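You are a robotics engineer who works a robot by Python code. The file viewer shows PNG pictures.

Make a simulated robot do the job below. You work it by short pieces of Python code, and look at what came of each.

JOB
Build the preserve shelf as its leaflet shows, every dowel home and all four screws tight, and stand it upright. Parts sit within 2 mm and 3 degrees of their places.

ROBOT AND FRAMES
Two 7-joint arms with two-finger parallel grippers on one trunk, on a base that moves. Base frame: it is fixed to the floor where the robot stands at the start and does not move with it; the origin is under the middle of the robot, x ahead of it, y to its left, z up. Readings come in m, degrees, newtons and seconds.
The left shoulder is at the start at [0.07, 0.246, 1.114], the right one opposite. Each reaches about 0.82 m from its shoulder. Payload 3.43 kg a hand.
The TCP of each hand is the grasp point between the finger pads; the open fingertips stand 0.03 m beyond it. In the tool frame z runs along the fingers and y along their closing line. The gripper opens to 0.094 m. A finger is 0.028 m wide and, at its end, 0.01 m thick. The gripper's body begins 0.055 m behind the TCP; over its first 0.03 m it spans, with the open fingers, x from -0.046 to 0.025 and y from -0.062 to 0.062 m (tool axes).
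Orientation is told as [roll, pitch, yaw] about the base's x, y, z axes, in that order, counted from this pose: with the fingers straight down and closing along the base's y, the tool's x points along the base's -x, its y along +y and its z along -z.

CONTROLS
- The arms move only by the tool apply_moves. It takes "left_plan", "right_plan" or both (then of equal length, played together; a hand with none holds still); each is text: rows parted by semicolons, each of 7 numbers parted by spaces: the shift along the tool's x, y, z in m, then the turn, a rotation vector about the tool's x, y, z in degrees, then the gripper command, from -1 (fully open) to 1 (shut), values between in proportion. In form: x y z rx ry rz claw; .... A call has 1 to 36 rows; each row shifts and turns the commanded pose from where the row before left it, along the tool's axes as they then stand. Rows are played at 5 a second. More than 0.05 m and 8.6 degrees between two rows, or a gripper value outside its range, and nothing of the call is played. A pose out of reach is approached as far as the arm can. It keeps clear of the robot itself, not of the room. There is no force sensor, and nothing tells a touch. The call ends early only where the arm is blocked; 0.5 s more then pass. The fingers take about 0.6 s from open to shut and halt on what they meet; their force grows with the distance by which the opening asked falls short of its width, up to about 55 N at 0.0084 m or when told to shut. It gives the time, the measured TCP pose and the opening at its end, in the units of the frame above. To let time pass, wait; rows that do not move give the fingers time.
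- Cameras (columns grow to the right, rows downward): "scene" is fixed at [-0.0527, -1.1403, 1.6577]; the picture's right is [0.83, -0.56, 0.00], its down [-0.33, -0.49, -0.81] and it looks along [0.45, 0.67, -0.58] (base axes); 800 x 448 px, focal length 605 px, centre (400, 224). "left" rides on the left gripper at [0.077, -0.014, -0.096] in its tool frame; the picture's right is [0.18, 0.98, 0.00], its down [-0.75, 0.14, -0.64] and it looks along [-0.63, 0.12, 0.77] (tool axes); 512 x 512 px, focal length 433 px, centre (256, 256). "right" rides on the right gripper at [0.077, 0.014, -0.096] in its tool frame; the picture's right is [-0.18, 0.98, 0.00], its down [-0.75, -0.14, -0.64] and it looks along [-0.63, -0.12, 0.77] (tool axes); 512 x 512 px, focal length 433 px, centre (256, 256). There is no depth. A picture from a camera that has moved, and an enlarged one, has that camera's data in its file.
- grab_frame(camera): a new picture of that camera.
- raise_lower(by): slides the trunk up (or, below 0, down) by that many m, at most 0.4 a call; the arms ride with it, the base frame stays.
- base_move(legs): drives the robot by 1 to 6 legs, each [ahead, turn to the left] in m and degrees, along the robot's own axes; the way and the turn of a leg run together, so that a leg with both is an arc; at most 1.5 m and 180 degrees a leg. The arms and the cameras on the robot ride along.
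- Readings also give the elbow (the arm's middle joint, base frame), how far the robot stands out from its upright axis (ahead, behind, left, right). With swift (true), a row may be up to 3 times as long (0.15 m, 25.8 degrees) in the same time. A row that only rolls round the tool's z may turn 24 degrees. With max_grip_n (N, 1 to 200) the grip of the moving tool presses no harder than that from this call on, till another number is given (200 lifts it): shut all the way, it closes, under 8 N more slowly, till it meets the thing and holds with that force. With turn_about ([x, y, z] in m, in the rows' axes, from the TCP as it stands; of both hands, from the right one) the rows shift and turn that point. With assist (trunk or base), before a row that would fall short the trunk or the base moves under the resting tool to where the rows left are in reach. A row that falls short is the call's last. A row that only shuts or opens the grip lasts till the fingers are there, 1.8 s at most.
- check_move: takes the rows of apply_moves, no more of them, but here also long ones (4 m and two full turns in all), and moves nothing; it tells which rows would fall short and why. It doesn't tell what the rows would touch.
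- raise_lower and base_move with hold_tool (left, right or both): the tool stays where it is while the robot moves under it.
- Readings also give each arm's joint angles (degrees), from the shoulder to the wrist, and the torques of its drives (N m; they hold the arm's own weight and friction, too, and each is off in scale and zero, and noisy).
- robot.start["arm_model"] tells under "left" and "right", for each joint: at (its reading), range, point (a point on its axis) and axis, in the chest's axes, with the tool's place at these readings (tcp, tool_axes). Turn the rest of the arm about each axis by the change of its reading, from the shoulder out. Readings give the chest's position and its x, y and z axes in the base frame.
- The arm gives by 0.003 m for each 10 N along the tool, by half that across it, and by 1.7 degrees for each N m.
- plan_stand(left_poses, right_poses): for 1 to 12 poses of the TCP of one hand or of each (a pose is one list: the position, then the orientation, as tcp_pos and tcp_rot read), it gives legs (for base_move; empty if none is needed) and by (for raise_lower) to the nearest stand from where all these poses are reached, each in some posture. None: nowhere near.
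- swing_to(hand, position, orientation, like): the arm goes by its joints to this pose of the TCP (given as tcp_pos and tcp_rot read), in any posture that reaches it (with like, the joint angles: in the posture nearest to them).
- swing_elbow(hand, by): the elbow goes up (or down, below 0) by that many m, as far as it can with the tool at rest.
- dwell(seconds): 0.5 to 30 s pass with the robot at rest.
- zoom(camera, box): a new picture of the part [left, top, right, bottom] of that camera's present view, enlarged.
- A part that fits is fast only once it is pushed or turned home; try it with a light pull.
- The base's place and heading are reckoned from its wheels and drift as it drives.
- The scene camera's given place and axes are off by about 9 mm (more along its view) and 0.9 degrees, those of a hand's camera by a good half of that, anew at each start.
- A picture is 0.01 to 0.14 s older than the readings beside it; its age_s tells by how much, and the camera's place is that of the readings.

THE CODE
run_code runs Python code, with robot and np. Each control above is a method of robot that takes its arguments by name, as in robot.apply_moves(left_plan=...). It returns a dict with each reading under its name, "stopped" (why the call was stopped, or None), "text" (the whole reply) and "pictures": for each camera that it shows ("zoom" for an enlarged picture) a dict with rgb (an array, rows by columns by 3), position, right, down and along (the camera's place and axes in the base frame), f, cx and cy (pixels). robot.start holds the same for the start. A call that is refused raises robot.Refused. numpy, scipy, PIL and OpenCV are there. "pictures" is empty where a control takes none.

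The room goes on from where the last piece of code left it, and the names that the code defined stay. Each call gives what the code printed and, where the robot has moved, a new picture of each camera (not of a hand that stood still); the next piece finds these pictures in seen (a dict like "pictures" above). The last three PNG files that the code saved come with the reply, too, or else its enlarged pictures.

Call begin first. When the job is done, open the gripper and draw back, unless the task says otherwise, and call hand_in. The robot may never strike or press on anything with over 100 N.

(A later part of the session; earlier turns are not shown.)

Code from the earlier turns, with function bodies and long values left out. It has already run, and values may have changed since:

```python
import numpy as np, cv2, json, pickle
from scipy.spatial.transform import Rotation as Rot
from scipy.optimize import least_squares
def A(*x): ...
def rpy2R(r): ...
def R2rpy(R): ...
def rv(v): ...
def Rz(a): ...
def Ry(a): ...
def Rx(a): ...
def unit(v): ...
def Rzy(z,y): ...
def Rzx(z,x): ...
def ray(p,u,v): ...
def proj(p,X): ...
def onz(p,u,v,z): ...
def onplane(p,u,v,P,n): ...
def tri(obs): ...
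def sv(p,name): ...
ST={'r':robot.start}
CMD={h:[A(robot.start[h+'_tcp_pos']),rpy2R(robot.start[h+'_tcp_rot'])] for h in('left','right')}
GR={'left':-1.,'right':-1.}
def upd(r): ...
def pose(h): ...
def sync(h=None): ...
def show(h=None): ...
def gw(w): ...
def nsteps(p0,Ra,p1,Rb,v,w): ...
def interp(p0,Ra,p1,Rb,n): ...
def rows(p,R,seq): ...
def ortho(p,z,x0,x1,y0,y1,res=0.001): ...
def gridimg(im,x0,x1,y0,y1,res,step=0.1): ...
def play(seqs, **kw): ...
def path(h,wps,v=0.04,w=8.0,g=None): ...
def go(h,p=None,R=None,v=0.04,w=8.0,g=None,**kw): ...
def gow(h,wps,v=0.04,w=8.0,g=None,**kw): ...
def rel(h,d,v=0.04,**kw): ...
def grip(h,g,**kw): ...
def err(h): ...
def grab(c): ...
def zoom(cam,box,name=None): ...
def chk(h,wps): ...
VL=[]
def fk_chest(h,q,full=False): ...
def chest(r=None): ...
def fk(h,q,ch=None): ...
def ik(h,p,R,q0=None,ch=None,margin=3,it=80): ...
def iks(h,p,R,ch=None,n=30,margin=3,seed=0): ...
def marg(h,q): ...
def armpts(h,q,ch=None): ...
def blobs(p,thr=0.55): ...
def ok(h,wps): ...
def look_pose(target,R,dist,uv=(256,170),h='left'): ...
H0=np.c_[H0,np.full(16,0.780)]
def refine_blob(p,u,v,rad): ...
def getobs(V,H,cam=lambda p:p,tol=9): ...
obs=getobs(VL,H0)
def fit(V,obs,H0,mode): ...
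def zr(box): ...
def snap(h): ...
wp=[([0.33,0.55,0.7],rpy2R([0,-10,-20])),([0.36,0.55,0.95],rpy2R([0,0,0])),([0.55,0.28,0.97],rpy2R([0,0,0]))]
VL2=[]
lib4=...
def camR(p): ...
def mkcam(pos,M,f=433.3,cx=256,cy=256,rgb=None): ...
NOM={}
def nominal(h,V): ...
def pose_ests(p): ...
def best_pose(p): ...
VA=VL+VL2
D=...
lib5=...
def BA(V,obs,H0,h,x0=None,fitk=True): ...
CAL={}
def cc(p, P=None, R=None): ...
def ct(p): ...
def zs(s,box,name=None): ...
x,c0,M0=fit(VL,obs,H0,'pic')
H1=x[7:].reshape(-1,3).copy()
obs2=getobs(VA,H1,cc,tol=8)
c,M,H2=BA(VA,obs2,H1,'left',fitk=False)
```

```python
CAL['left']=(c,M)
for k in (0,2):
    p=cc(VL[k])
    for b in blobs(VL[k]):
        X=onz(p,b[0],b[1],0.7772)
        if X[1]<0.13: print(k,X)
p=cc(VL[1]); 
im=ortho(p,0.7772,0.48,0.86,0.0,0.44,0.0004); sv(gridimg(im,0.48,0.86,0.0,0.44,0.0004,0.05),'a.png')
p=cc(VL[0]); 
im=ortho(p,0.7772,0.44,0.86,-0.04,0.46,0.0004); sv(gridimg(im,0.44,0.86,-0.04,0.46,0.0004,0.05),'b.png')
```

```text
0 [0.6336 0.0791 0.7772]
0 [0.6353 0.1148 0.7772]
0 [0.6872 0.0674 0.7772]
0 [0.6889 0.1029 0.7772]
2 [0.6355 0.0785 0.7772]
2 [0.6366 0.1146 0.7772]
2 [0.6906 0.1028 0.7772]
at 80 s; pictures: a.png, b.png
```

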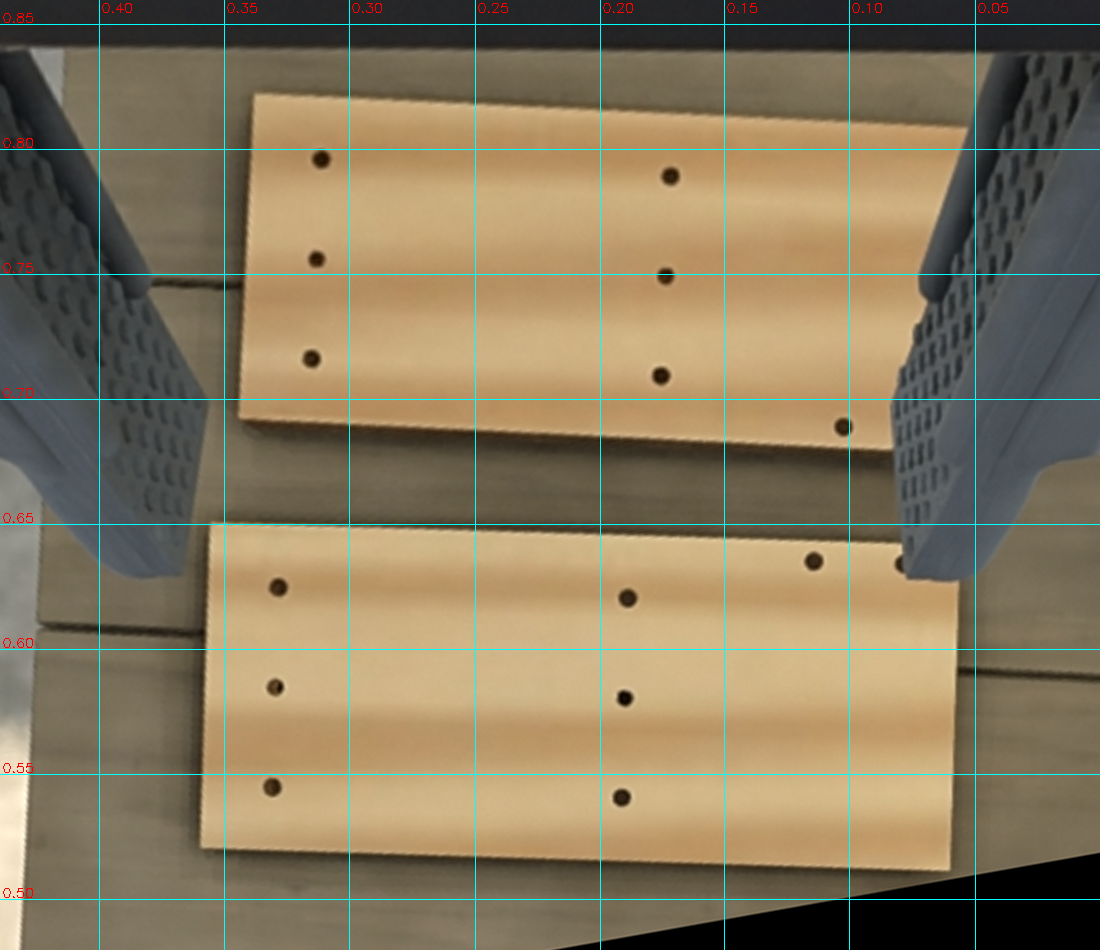

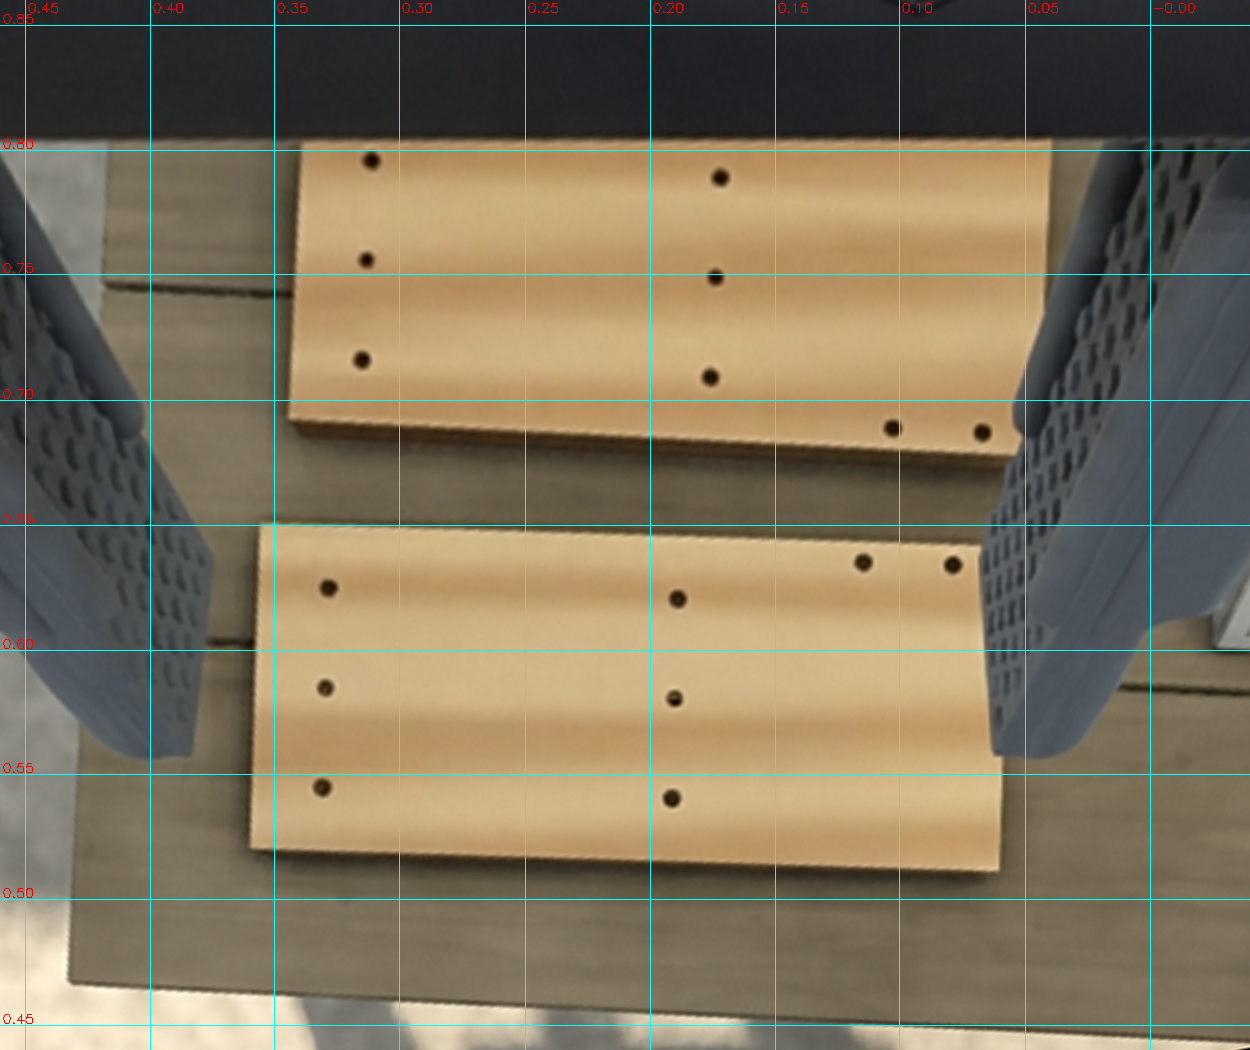

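```python
def draw(cam,segs,col=(0,255,0),im=None,scale=1,th=1):
    if im is None: im=cv2.resize(cam['rgb'],None,fx=scale,fy=scale,interpolation=cv2.INTER_CUBIC) if scale!=1 else cam['rgb'].copy()
    im=np.ascontiguousarray(im)
    for s in segs:
        s=A(s)
        if np.any((s-cam['position'])@cam['along']<0.005): continue
        uv=(proj(cam,s)*scale-0.5)*16
        cv2.polylines(im,[np.clip(uv,-1e6,1e6).round().astype(np.int32)],False,col,th,cv2.LINE_AA,4)
    return im
def finger_segs(w):
    return [[[x,s*w/2,z] for x,z in[(0.014,-0.03),(0.014,0.03),(-0.014,0.03),(-0.014,-0.03)]] for s in(1,-1)]+[[[0.014,s*w/2,0.03],[0.014,s*(w/2+0.01),0.03]] for s in (1,-1)]
go('left',[0.5,0.25,0.95],rpy2R([0,10,0]))
s=snap('left'); a=draw(ct(s),finger_segs(0.0941),scale=2)
for u,v in[(449,113)]: print(onz(cc(VL[0]),u,v,0.761))
p=cc(s); b=gridimg(ortho(p,0.761,0.42,0.7,0.05,0.47,0.0004),0.42,0.7,0.05,0.47,0.0004,0.05)
grip('left',gw(0.02)); go('left'); s2=snap('left'); w=ST['r']['left_width']; print(w)
z=zs(s2,[150,110,350,310]); c_=draw(ct(z),finger_segs(w),scale=2)
sv(np.concatenate([a,c_],1),'a.png'); sv(b,'b.png')
```

```text
[0.4673 0.4388 0.761 ]
0.0203
at 83 s; pictures: scene, left, b.png
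```

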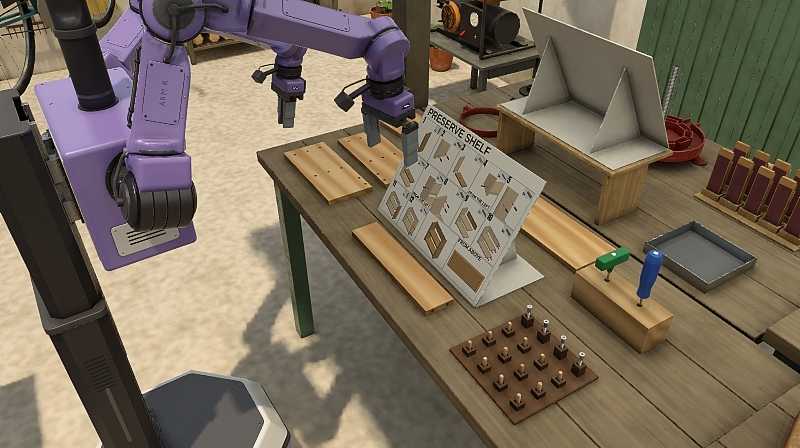

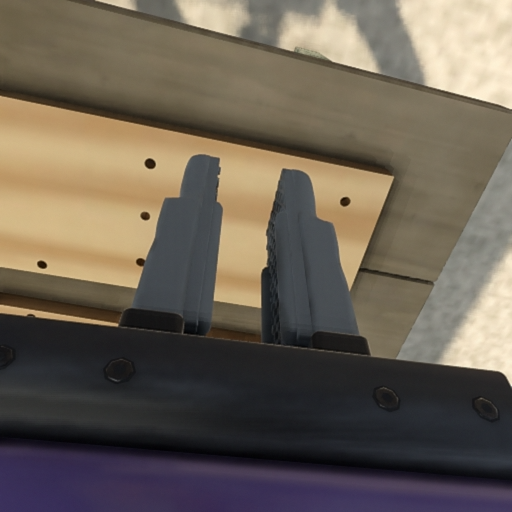

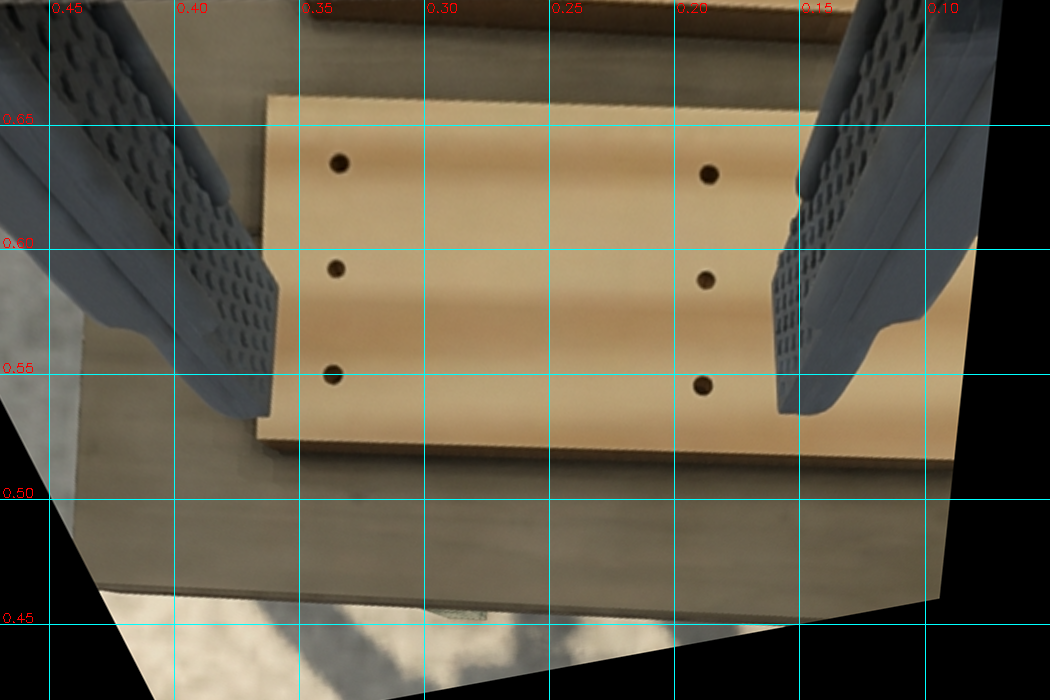

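View /workdir/runs/start0/a.png

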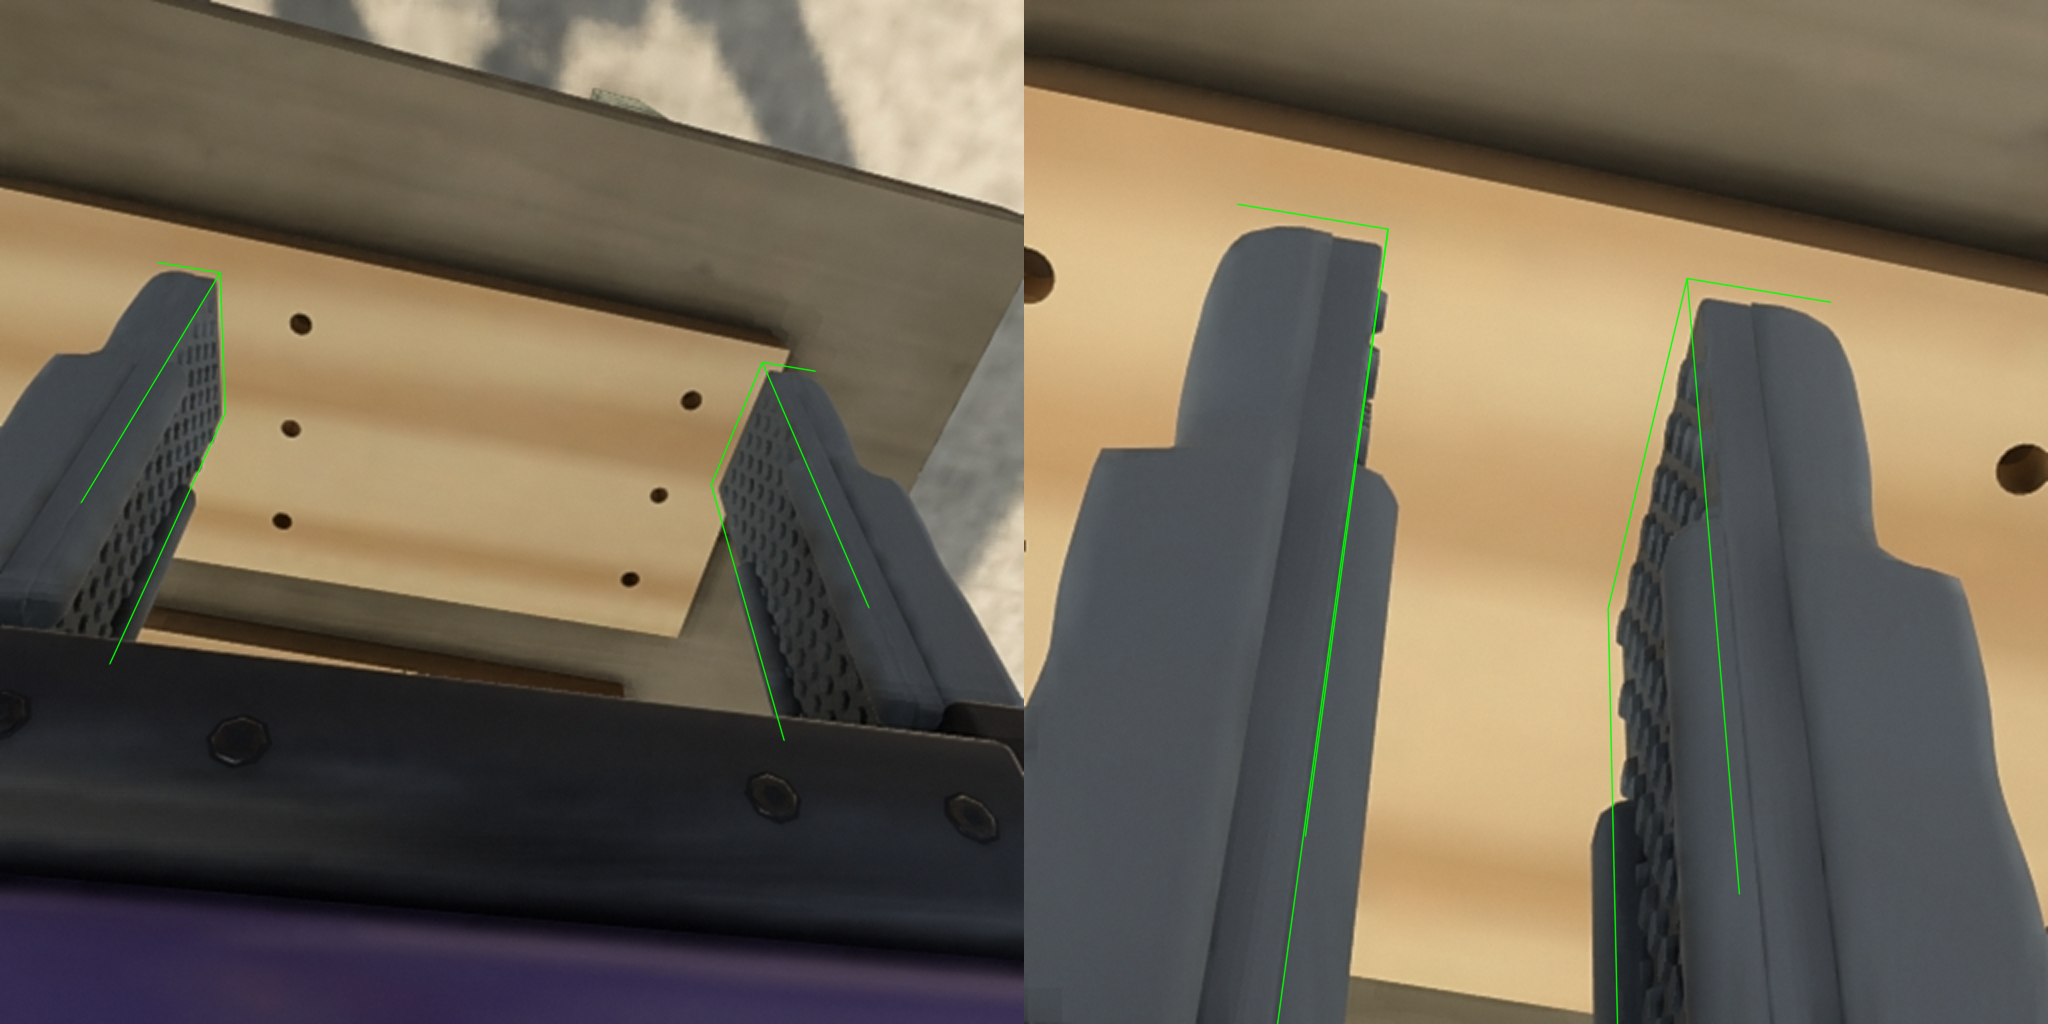

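```python
lib6=r'''
LOG={'left':[],'right':[]}
_play0=play if '_play0' not in globals() else _play0
def meas(h):
    p,R=pose(h); p2,R2=fk(h,ST['r'][h+'_joint angles'])
    return (p+p2)/2,Rot.from_matrix([R,R2]).mean().as_matrix()
def logp(h): LOG[h].append((CMD[h][0].copy(),CMD[h][1].copy(),*meas(h)))
def resync(h,n=6):
    L=LOG[h][-n:]
    if not L: CMD[h]=list(meas(h)); return
    Q=Rot.from_matrix([m[3]@m[1].T for m in L]).mean().as_matrix()
    t=np.mean([m[2]-Q@m[0] for m in L],0)
    old=CMD[h][0]; CMD[h]=[Q@CMD[h][0]+t,Q@CMD[h][1]]
    LOG[h]=[(Q@m[0]+t,Q@m[1],m[2],m[3]) for m in L]
    print('resync',h,(CMD[h][0]-old)*1000,Rot.from_matrix(Q).as_rotvec(degrees=True))
def hard(h=None):
    for k in ([h] if h else ['left','right']): CMD[k]=list(meas(k)); LOG[k]=[]; logp(k)
def fgo(h,p=None,R=None,v=0.04,w=8.0,g=None,**kw):
    t=chk(h,[(p,R)])
    if not t.startswith('every row'): raise RuntimeError(t)
    r=go(h,p,R,v,w,g,**kw); logp(h); return r
def fgow(h,wps,v=0.04,w=8.0,g=None,**kw):
    t=chk(h,wps)
    if not t.startswith('every row'): raise RuntimeError(t)
    r=gow(h,wps,v,w,g,**kw); logp(h); return r
def base(legs,**kw):
    r=upd(robot.base_move(legs=legs,**kw)); hard(); print('base',r['robot x, y, heading']); return r
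def trunk(by,**kw):
    r=upd(robot.raise_lower(by=by,**kw)); hard(); print('chest',r['chest position']); return r
def err(h):
    p,R=meas(h); return (p-CMD[h][0])*1000, Rot.from_matrix(R@CMD[h][1].T).as_rotvec(degrees=True)
'''
open('lib6.py','w').write(lib6); exec(lib6)
trunk(0.08,hold_tool='both')
r=base([[0.17,0]],hold_tool='left'); print(r['text'])
```

```text
chest [0.0, 0.0005, 1.1924]
base [0.1721, -0.0022, 0.1]
clock: 88.9
left_tcp_pos: [0.5039, 0.2501, 0.949]
left_tcp_rot: [-0.4, 9.7, 0.1]
left_width: 0.0203
left_joint angles: [122.8, 70.5, 44.1, 134.7, -56.5, -91.9, 85.5]
left_joint torques: [8.14, -2.71, 8.49, -1.03, 0.42, -0.15, -0.06]
left_elbow: [0.3533, 0.512, 1.2408]
right_tcp_pos: [0.6736, -0.2696, 1.1016]
right_tcp_rot: [0.0, -5.0, 9.9]
right_width: 0.094
right_joint angles: [158.6, -13.9, -13.4, 105.7, 40.9, -62.3, -14.3]
right_joint torques: [12.55, 0.68, -2.75, -6.54, 0.09, 0.11, 0.05]
right_elbow: [0.3714, -0.1845, 1.447]
trunk travel left (down, up): [-0.774, 0.066]
robot x, y, heading: [0.1721, -0.0022, 0.1]
stands out: [0.543, 0.272, 0.586, 0.334]
chest position: [0.1738, 0.0007, 1.1944]
chest axes: [[1.0, -0.0007, -0.0002], [0.0007, 1.0, -0.0001], [0.0002, 0.0001, 1.0]]
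at 89 s; pictures: scene, right, left
```

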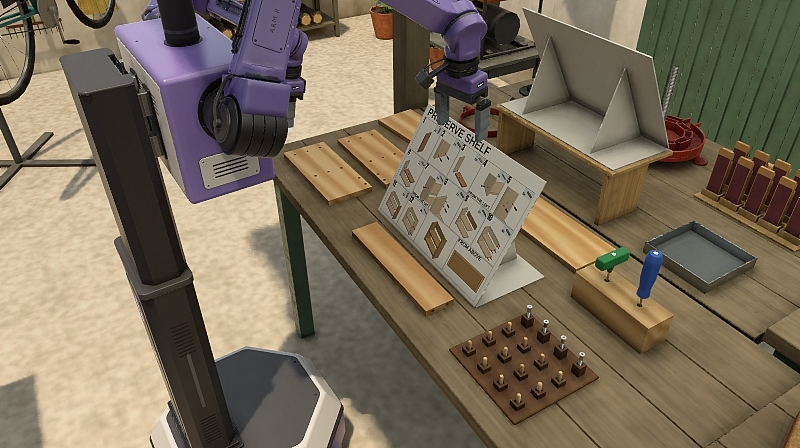

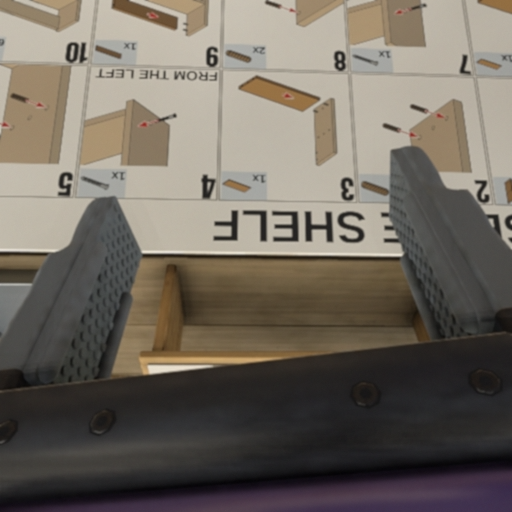

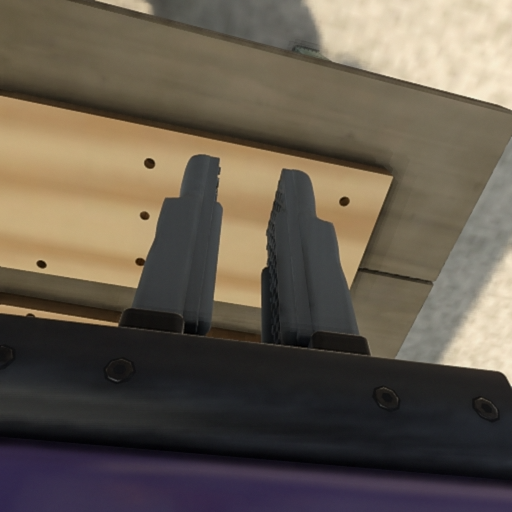

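```python
lib7=r'''
ZT=0.761; TH=0.016
def side_holes(s): return np.array([[-.04,.122,0],[0,.122,0],[.04,.122,0],[-.04,-.018,0],[0,-.018,0],[.04,-.018,0],[s*.057,-.092,0],[s*.057,-.128,0]])
def place(X,b): return X@Rz(b[3]).T+A(b[:3])
def loc_side(snaps,b0,s,tol=0.015,fitz=True,verbose=True,use=None):
    X=side_holes(s); b=A(b0); 
    for it in range(2):
        obs=[]
        for sn in snaps:
            cam=cc(sn); W=place(X,b)
            for u,v,ar in blobs(sn):
                c=refine_blob(sn,u,v,np.sqrt(ar/np.pi))
                if c is None: continue
                P=onz(cam,c[0],c[1],b[2]); d=np.linalg.norm(W-P,axis=1)
                if d.min()<(tol if it==0 else 0.003) and (use is None or d.argmin() in use): obs.append((cam,d.argmin(),c))
        def f(x): 
            W=place(X,x); return np.r_[np.concatenate([proj(c,W[j])-uv for c,j,uv in obs]),(x[2]-b0[2])*(10 if fitz else 1e6)]
        r=least_squares(f,b,loss='soft_l1',x_scale=[1e-3,1e-3,1e-3,0.3]); b=r.x
    if verbose: print('side',b,'n',len(obs),'rms',r.fun.std().round(2))
    return b
def omap(sn,z,x0,x1,y0,y1,res,name,step=0.05):
    sv(gridimg(ortho(cc(sn),z,x0,x1,y0,y1,res),x0,x1,y0,y1,res,step),name)
'''
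open('lib7.py','w').write(lib7); exec(lib7)
grip('left',-1)
fgo('left',[0.64,0.22,1.05],rpy2R([0,20,-10])); s1=snap('left')
S1=loc_side([s1],[0.585,0.208,0.777,-1.7],1); S2=loc_side([s1],[0.754,0.192,0.777,-2.7],-1)
fgo('left',[0.78,0.2,1.08],rpy2R([0,10,-10])); s2=snap('left')
omap(s2,0.777,0.66,1.1,-0.05,0.5,0.0005,'a.png')
```

```text
side [ 0.5843  0.2078  0.7763 -1.8574] n 6 rms 0.03
side [ 0.7535  0.1911  0.7763 -2.8703] n 6 rms 0.04
at 93 s; pictures: scene, left, a.png
```

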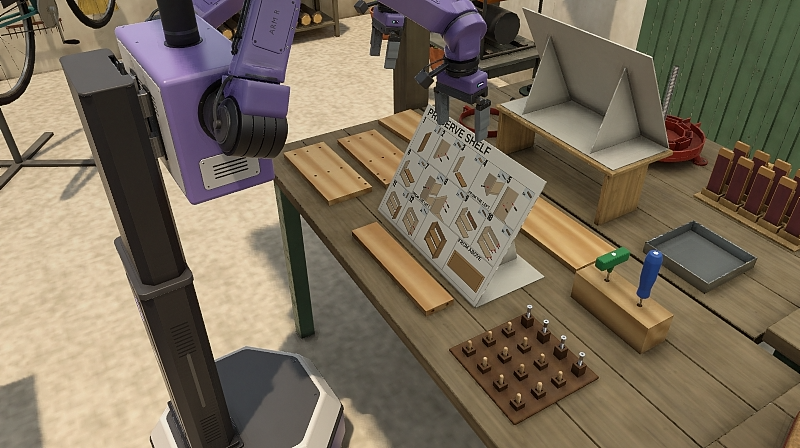

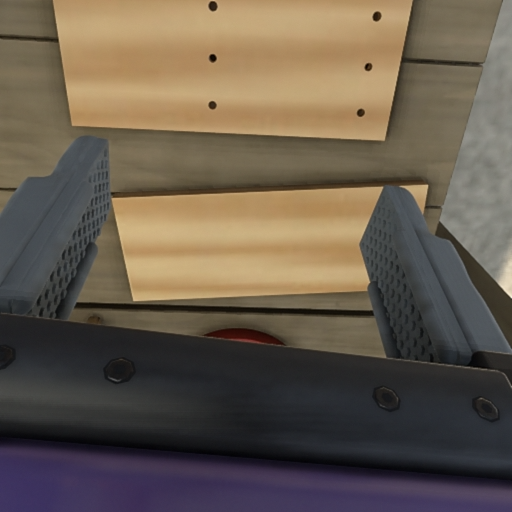

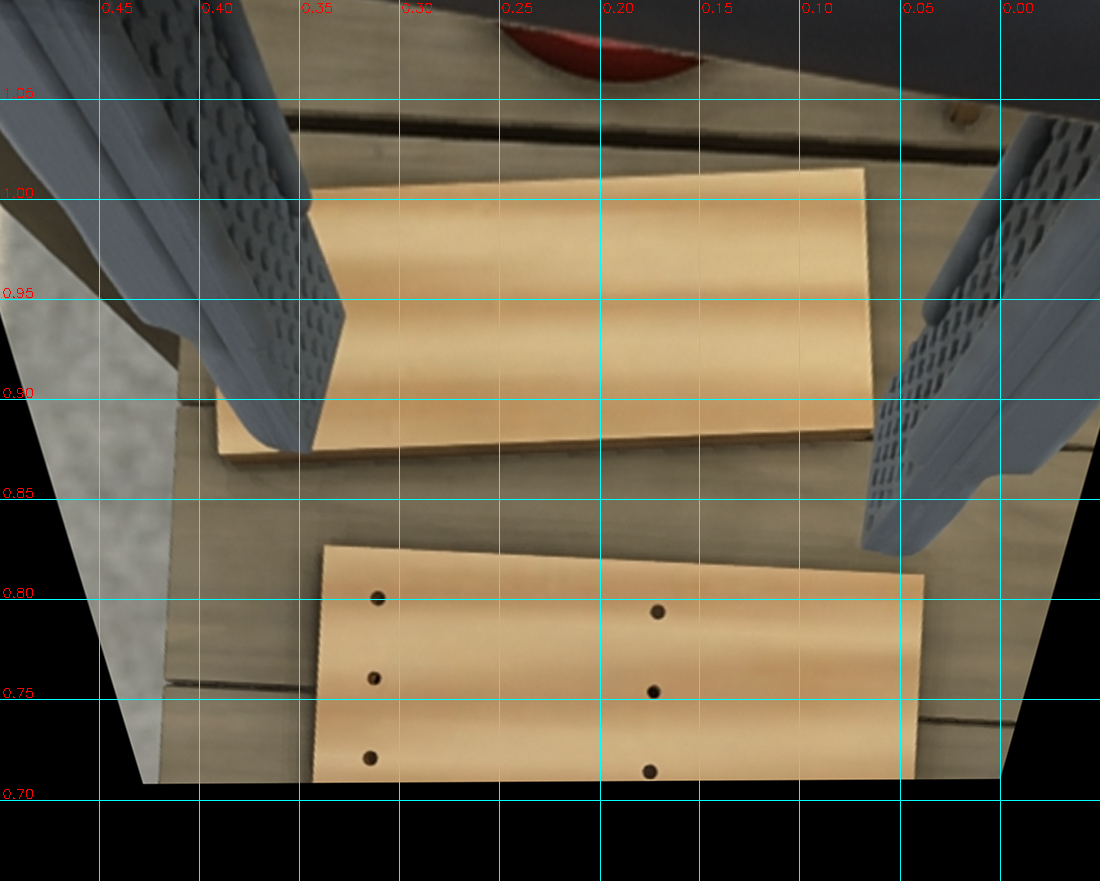

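```python
R=rpy2R([0,0,S1[3]])
fgo('left',[0.65,0.21,0.95],R); fgo('left',[S1[0],S1[1],0.85],R); fgo('left',[S1[0],S1[1],0.815],R,v=0.01); resync('left')
for z in (0.811,0.809,0.807,0.805,0.803):
    go('left',[S1[0],S1[1],z],R,v=0.003); print(z,err('left'),ST['r']['left_joint torques'])
```

```text
resync left [-1.1486 -0.2485 -0.3121] [ 0.0237  0.13   -0.0959]
0.811 (array([0.6447, 0.3758, 0.2845]), array([ 0.0747,  0.1217, -0.231 ])) [11.04, -0.77, 8.13, -0.74, 0.12, 0.01, 0.0]
0.809 (array([1.6096, 0.3272, 0.2376]), array([ 0.0646,  0.0704, -0.2306])) [11.06, -0.88, 8.02, -0.64, 0.08, 0.01, 0.02]
0.807 (array([ 0.9493,  0.2084, -0.0548]), array([ 0.0954,  0.1235, -0.3071])) [11.05, -0.71, 8.14, -0.75, 0.1, 0.0, 0.01]
0.805 (array([1.5074, 0.0663, 1.1403]), array([ 0.0853,  0.0354, -0.2916])) [10.5, -0.22, 7.57, -0.42, 0.12, 0.13, -0.04]
0.803 (array([0.5575, 0.0775, 3.0815]), array([ 0.0068,  0.021 , -0.2437])) [8.85, -1.03, 6.48, -0.83, 0.22, 0.25, -0.02]
at 100 s; pictures: scene, left
```

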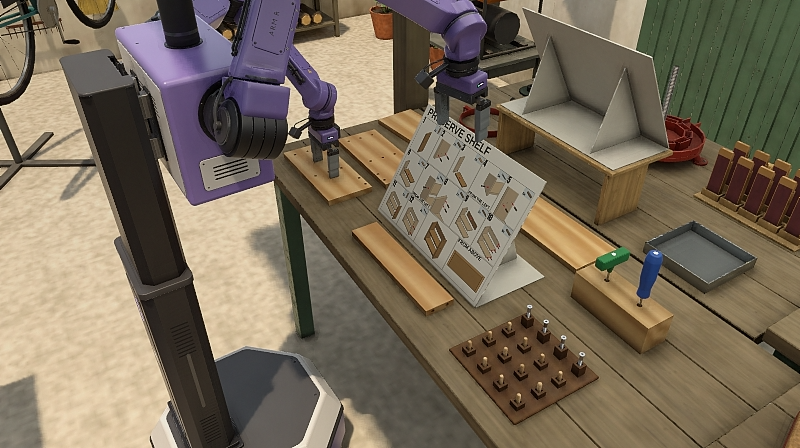

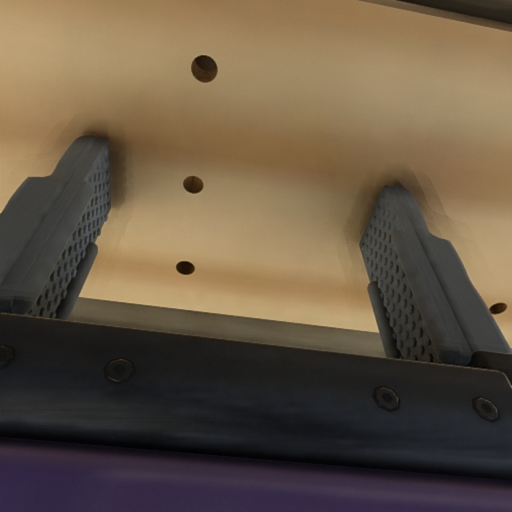

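```python
lib8=r'''
def tq(h): return A(ST['r'][h+'_joint torques'])
def force(h,t0,pt=None):
    # outer force on the hand (base axes), from the change of the drive torques
    c,C=chest(); p,T,pts,axs=fk_chest(h,ST['r'][h+'_joint angles'],True)
    if pt is not None: p=C.T@(A(pt)-c)
    J=np.r_[np.cross(axs,p-pts).T,axs.T]; W=1/A(.2,.2,.1,.1,.04,.04,.03)
    M=np.r_[J.T*W[:,None],np.diag([0,0,0,2,2,2])]; x=np.linalg.lstsq(M,np.r_[-(tq(h)-t0)*W,np.zeros(6)],rcond=None)[0]
    return np.round(C@x[:3],1),np.round(C@x[3:],2)
'''
open('lib8.py','w').write(lib8); exec(lib8)
t0=A(11.05,-0.8,8.1,-0.72,0.1,0,0.01)
go('left',[S1[0],S1[1],0.802],R,v=0.003); print(force('left',t0))
go('left',[S1[0]-0.03,S1[1],0.802],R,v=0.006); print(err('left'),force('left',t0))
```

```text
(array([-0.3,  0.8,  9.9]), array([ 0.41, -0.02, -0.22]))
(array([ 3.4842, -1.293 ,  5.2266]), array([-0.0025, -0.3305, -0.0649])) (array([10.7, -4.4,  7.1]), array([ 0.79,  0.81, -0.05]))
at 102 s; pictures: scene, left
```

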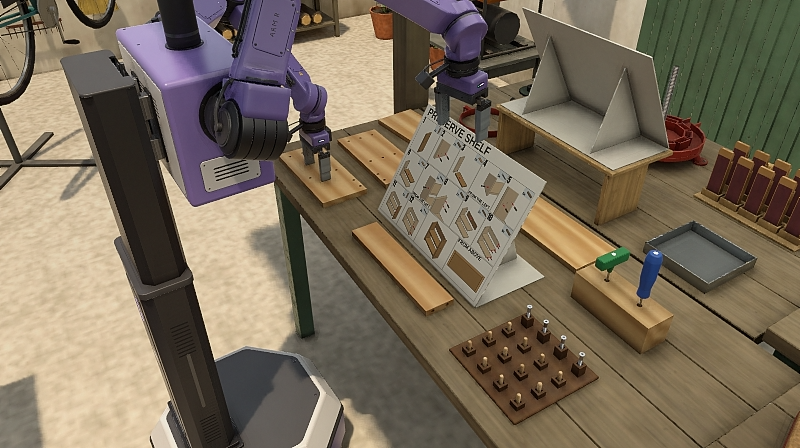

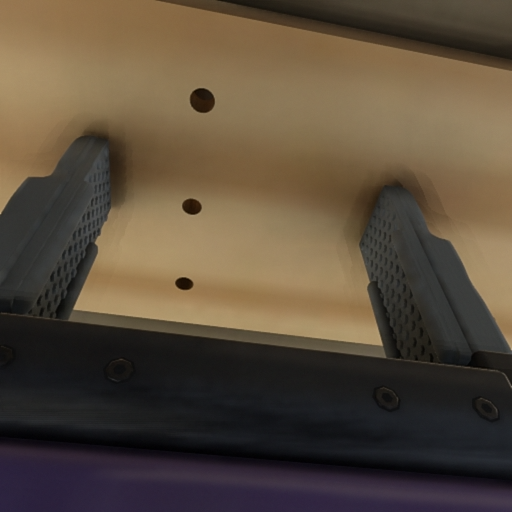

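```python
def blobs(p,thr=0.6,amax=2500):
    g=p['rgb'][...,0].astype(float)
    bg=cv2.medianBlur(g.astype(np.uint8),61).astype(float)
    m=((g<thr*bg)&(bg>105)).astype(np.uint8)
    n,lab,st,c=cv2.connectedComponentsWithStats(m)
    return [(c[i][0]+.5,c[i][1]+.5,st[i,4]) for i in range(1,n) if 6<st[i,4]<amax and st[i,4]>0.55*st[i,2]*st[i,3] and 0.35<st[i,2]/st[i,3]<2.8]
b=loc_side([snap('left')],S1+[-0.02,0,0,0],1,fitz=False); print(meas('left')[0])
go('left',[S1[0]-0.03,S1[1],0.799],R,v=0.003)
go('left',[S1[0]-0.06,S1[1],0.799],R,v=0.006); print(err('left'),force('left',t0))
b=loc_side([snap('left')],b+[-0.025,0,0,0],1,fitz=False); print(meas('left')[0])
```

```text
side [ 0.5668  0.2062  0.7763 -1.717 ] n 3 rms 0.34
[0.5578 0.2066 0.8072]
(array([ 2.9579, -2.2509,  7.1553]), array([ 0.012 , -0.3198,  0.1111])) (array([12.1, -5.9, 15.7]), array([0.58, 0.99, 0.15]))
side [ 0.5361  0.2052  0.7763 -1.5554] n 3 rms 0.12
[0.5273 0.2056 0.8062]
at 104 s; pictures: scene, left
```

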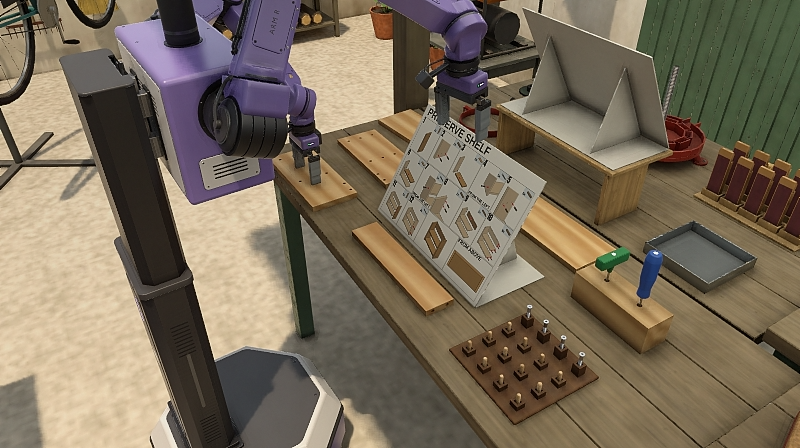

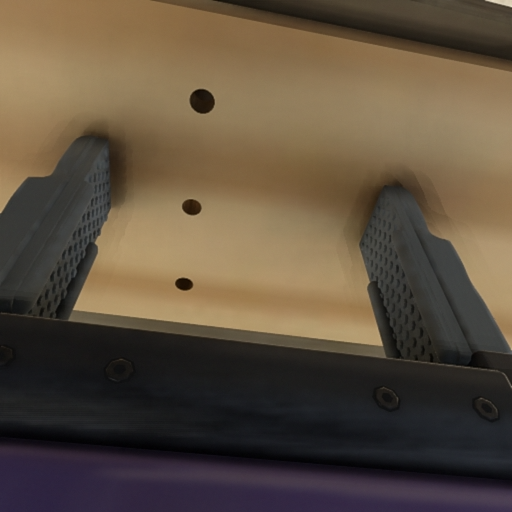

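```python
go('left',[0.508,S1[1]+0.01,0.799],R,v=0.006)
go('left',[0.510,S1[1]+0.01,0.798],rpy2R([0,0,-22]),w=3); print(err('left'),force('left',t0))
b=loc_side([snap('left')],b+[-0.015,0.01,0,-10],1,tol=0.019,fitz=False); print(meas('left')[0])
```

```text
OFF left [ 0.0037 -0.0025  0.0071] 0.3
clock: 105.2
left_tcp_pos: [0.5117, 0.2153, 0.8061]
left_tcp_rot: [0.0, -0.3, -1.9]
left_width: 0.0938
left_joint angles: [100.8, 52.6, 38.9, 126.9, -96.8, -61.5, 94.0]
left_joint torques: [3.64, 0.69, -0.19, 0.57, 0.89, -0.81, -0.03]
left_elbow: [0.4344, 0.462, 1.2059]
right_tcp_pos: [0.6727, -0.272, 1.1021]
right_tcp_rot: [0.1, -5.1, 9.8]
right_width: 0.094
right_joint angles: [158.6, -13.9, -13.4, 105.7, 41.0, -62.3, -14.3]
right_joint torques: [12.67, 0.68, -2.67, -6.68, 0.1, 0.08, 0.04]
right_elbow: [0.3729, -0.1836, 1.4447]
left joints allow a turn about the tool's z of: [270.0, -80.0]
t
Traceback (most recent call last):
  File "code30", line 2, in <module>
    go('left',[0.508,S1[1]+0.01,0.799],R,v=0.006)
    ~~^^^^^^^^^^^^^^^^^^^^^^^^^^^^^^^^^^^^^^^^^^^
RuntimeError: move fell short
at 105 s; pictures: scene, left
```

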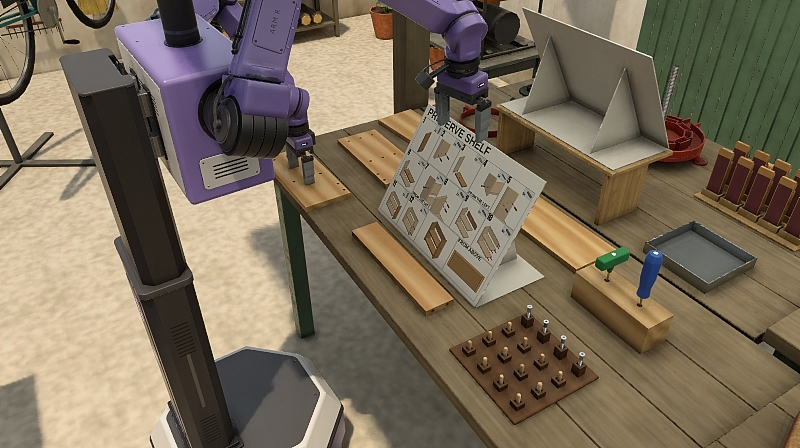

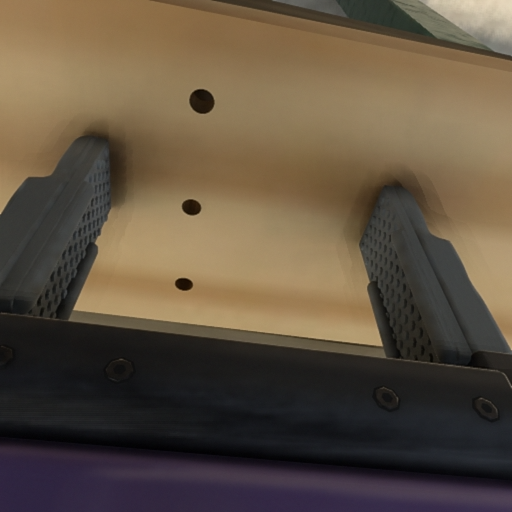

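```python
lib9=r'''
def play(seqs,tol=0.016,**kw):
    n=max(len(s) for s in seqs.values())
    for h in seqs: seqs[h]=list(seqs[h])+[seqs[h][-1]]*(n-len(seqs[h]))
    r=None
    for i in range(0,n,36):
        a={h+'_plan':'; '.join(rows(CMD[h][0],CMD[h][1],s[i:i+36])) for h,s in seqs.items()}
        r=upd(robot.apply_moves(**a,**kw))
        short=[l for l in r['text'].split('\n') if 'out of reach' in l or 'short' in l or 'block' in l]
        bad=bool(r.get('stopped')) or bool(short)
        for h,s in seqs.items():
            e=s[i:i+36][-1]; CMD[h]=[e[0].copy(),e[1].copy()]; GR[h]=e[2]
            p,R=pose(h); ea=np.degrees(np.linalg.norm(Rot.from_matrix(R.T@e[1]).as_rotvec()))
            if np.linalg.norm(p-e[0])>tol or ea>6: print('OFF',h,p-e[0],round(ea,2)); bad=True
        if bad:
            print(short); show(); raise RuntimeError('move fell short or is off')
    return r
'''
open('lib9.py','w').write(lib9); exec(lib9)
go('left',[0.510,S1[1]+0.01,0.798],rpy2R([0,0,-22]),w=3); print(err('left'),force('left',t0))
b=loc_side([snap('left')],b+[-0.015,0.01,0,-10],1,tol=0.019,fitz=False); print(meas('left')[0])
```

```text
(array([-0.3045, -2.6276,  8.3967]), array([-0.0032, -0.0325,  0.3345])) (array([ 4.5,  0.8, 22.9]), array([ 0.09,  1.37, -0.02]))
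side [ 0.5183  0.2131  0.7763 -3.1357] n 3 rms 0.26
[0.5097 0.2152 0.8064]
at 107 s; pictures: scene, left
```

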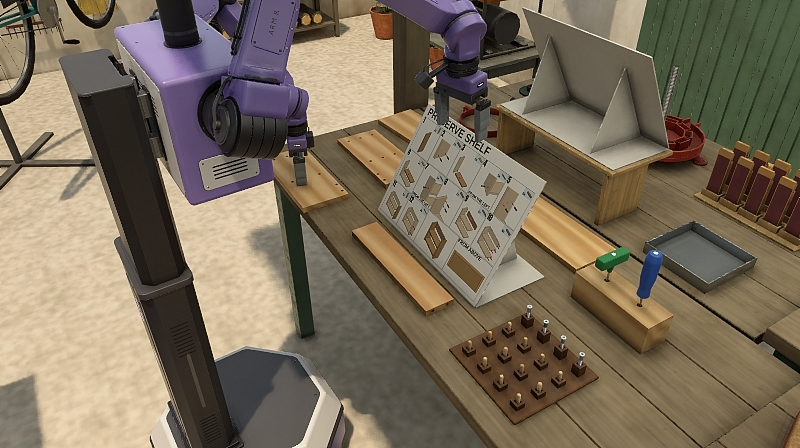

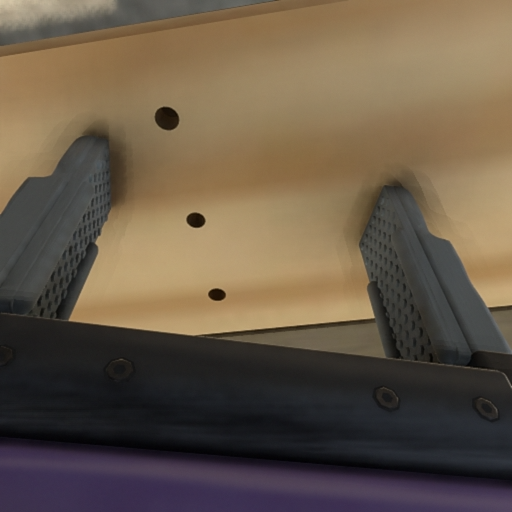

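```python
rel('left',[0,0,0.05])
fgo('left',[0.53,0.24,0.93],rpy2R([0,25,-10])); s1=snap('left')
S1=loc_side([s1],b,1,fitz=False)
omap(s1,0.760,0.38,0.66,0.02,0.46,0.0004,'a.png')
fgo('right',[0.56,-0.5,1.1],rpy2R([0,0,0]))
fgo('left',[0.56,0.02,0.98],rpy2R([0,-5,-85])); s2=snap('left')
omap(s2,0.776,0.38,0.7,-0.6,0.1,0.0006,'b.png')
```

```text
side [ 0.5186  0.2142  0.7763 -2.9146] n 4 rms 0.12
at 114 s; pictures: scene, right, left, a.png, b.png
```

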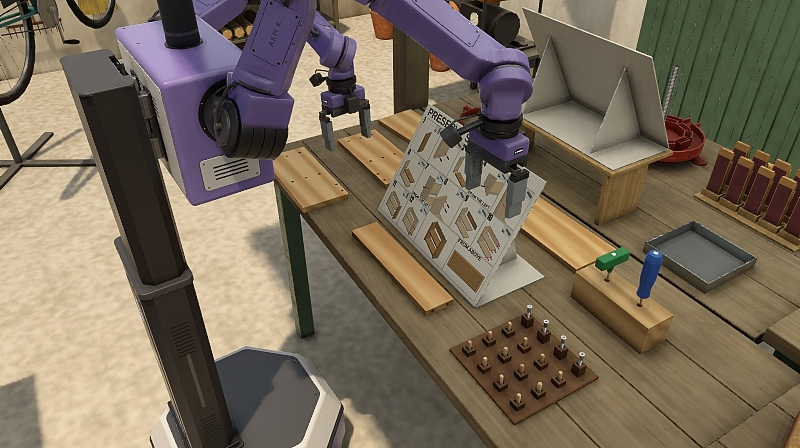

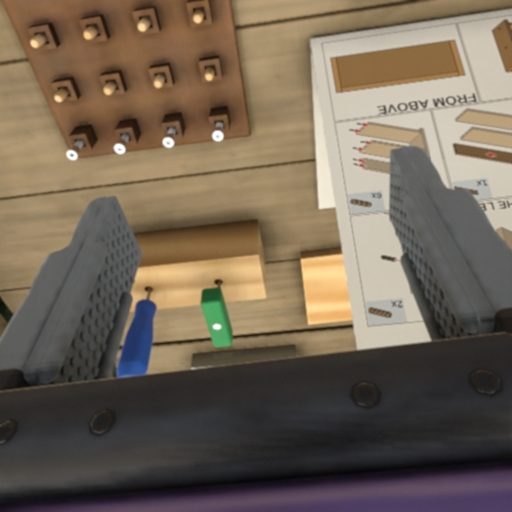

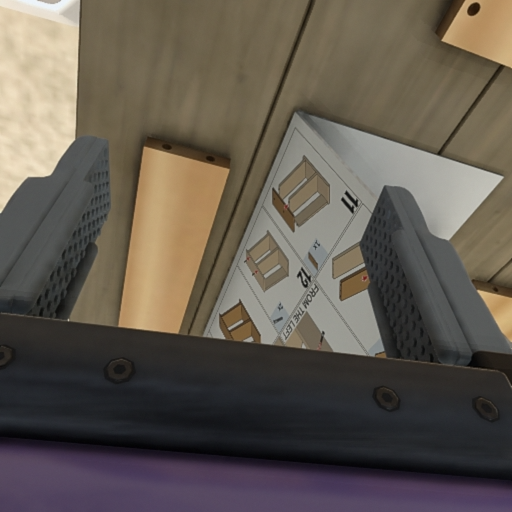

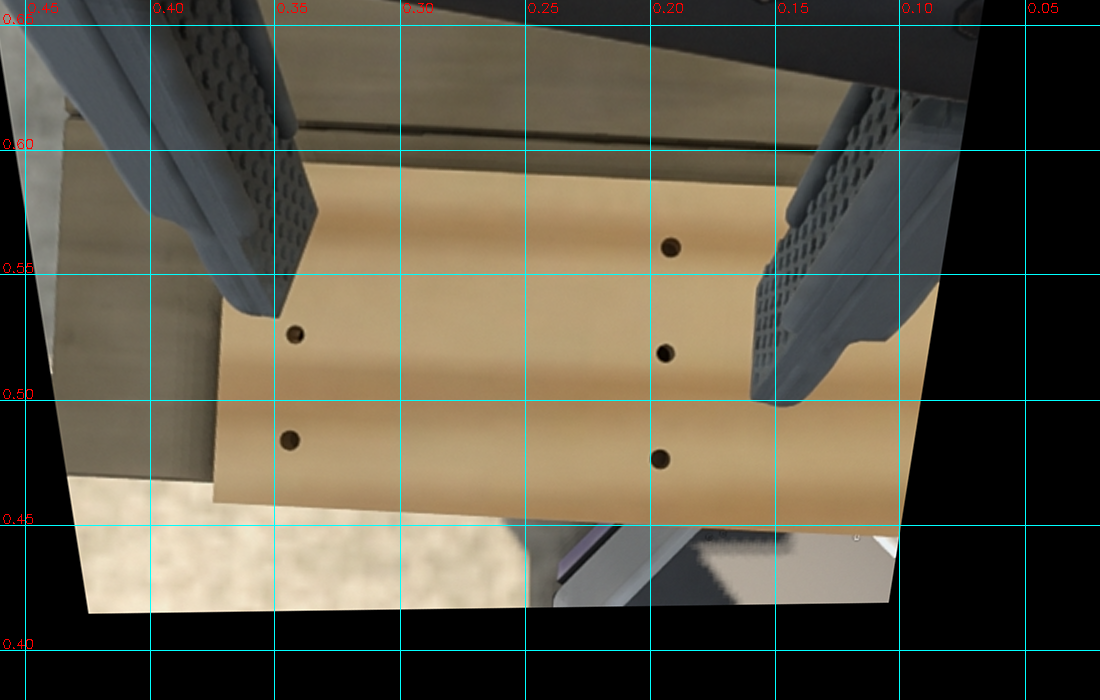

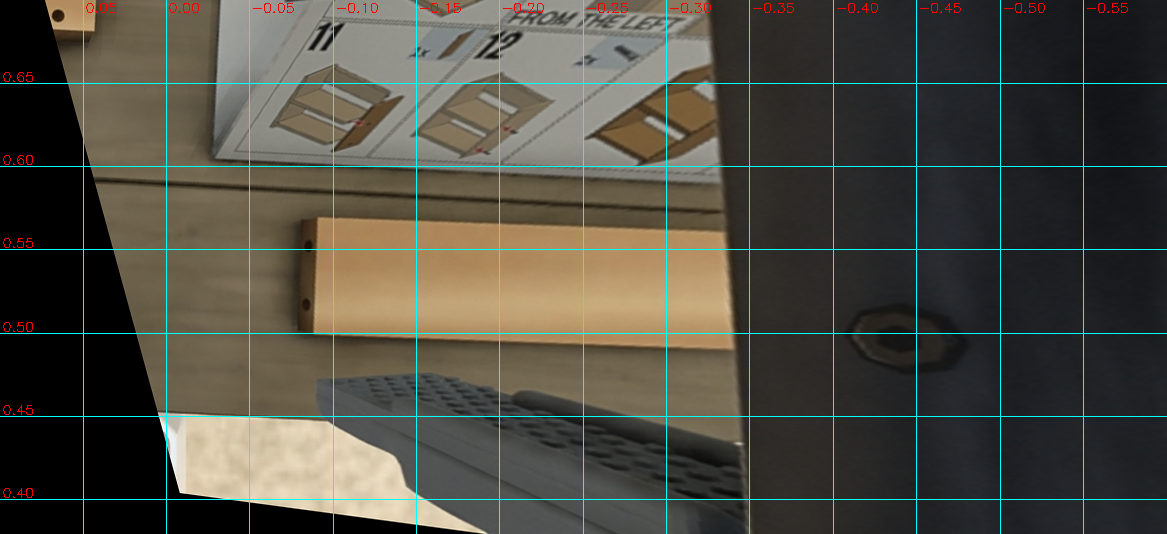

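```python
EDGE=lambda y:0.448+0.051*y
TY=-2.93
def drag(h,P,ds,R,press=0.007,v=0.012,up=0.04,zc=0.806):
    P=A(P[0],P[1],zc)
    fgow(h,[(P+[0,0,up],R)]); fgo(h,P+[0,0,0.006],R,v=0.015); t0=tq(h)
    go(h,P-[0,0,press],R,v=0.004); print('press',force(h,t0)[0],err(h)[0])
    for d in ds:
        P=P+A(d[0],d[1],0); go(h,P-[0,0,press],R,v=v); print(' drag',force(h,t0)[0],err(h)[0])
    go(h,meas(h)[0]+[0,0,0.002],R,v=0.005); go(h,CMD[h][0]+[0,0,up],R,v=0.03)
R=rpy2R([0,0,TY])
fgo('left',[0.55,0.21,0.95],R)
dx=EDGE(S1[1])+0.018-S1[0]; print(dx)
drag('left',[S1[0]+0.03,S1[1]-0.002],[[dx-0.003,0.002]],R)
fgo('left',[0.5,0.28,0.93],rpy2R([0,28,-10])); s1=snap('left')
S1=loc_side([s1],S1+[dx,0,0,0],1,fitz=False); print('overhang',EDGE(S1[1])-(S1[0]-0.065))
```

```text
-0.041654871940323135
press [ 4.1 -5.3 10.4] [ 1.6008 -0.6933  6.9725]
 drag [15.1 -7.4 13.7] [ 6.1388 -2.1037  6.4055]
side [ 0.4779  0.2141  0.7763 -2.9592] n 4 rms 0.09
overhang 0.04600961965713457
at 125 s; pictures: scene, left
```

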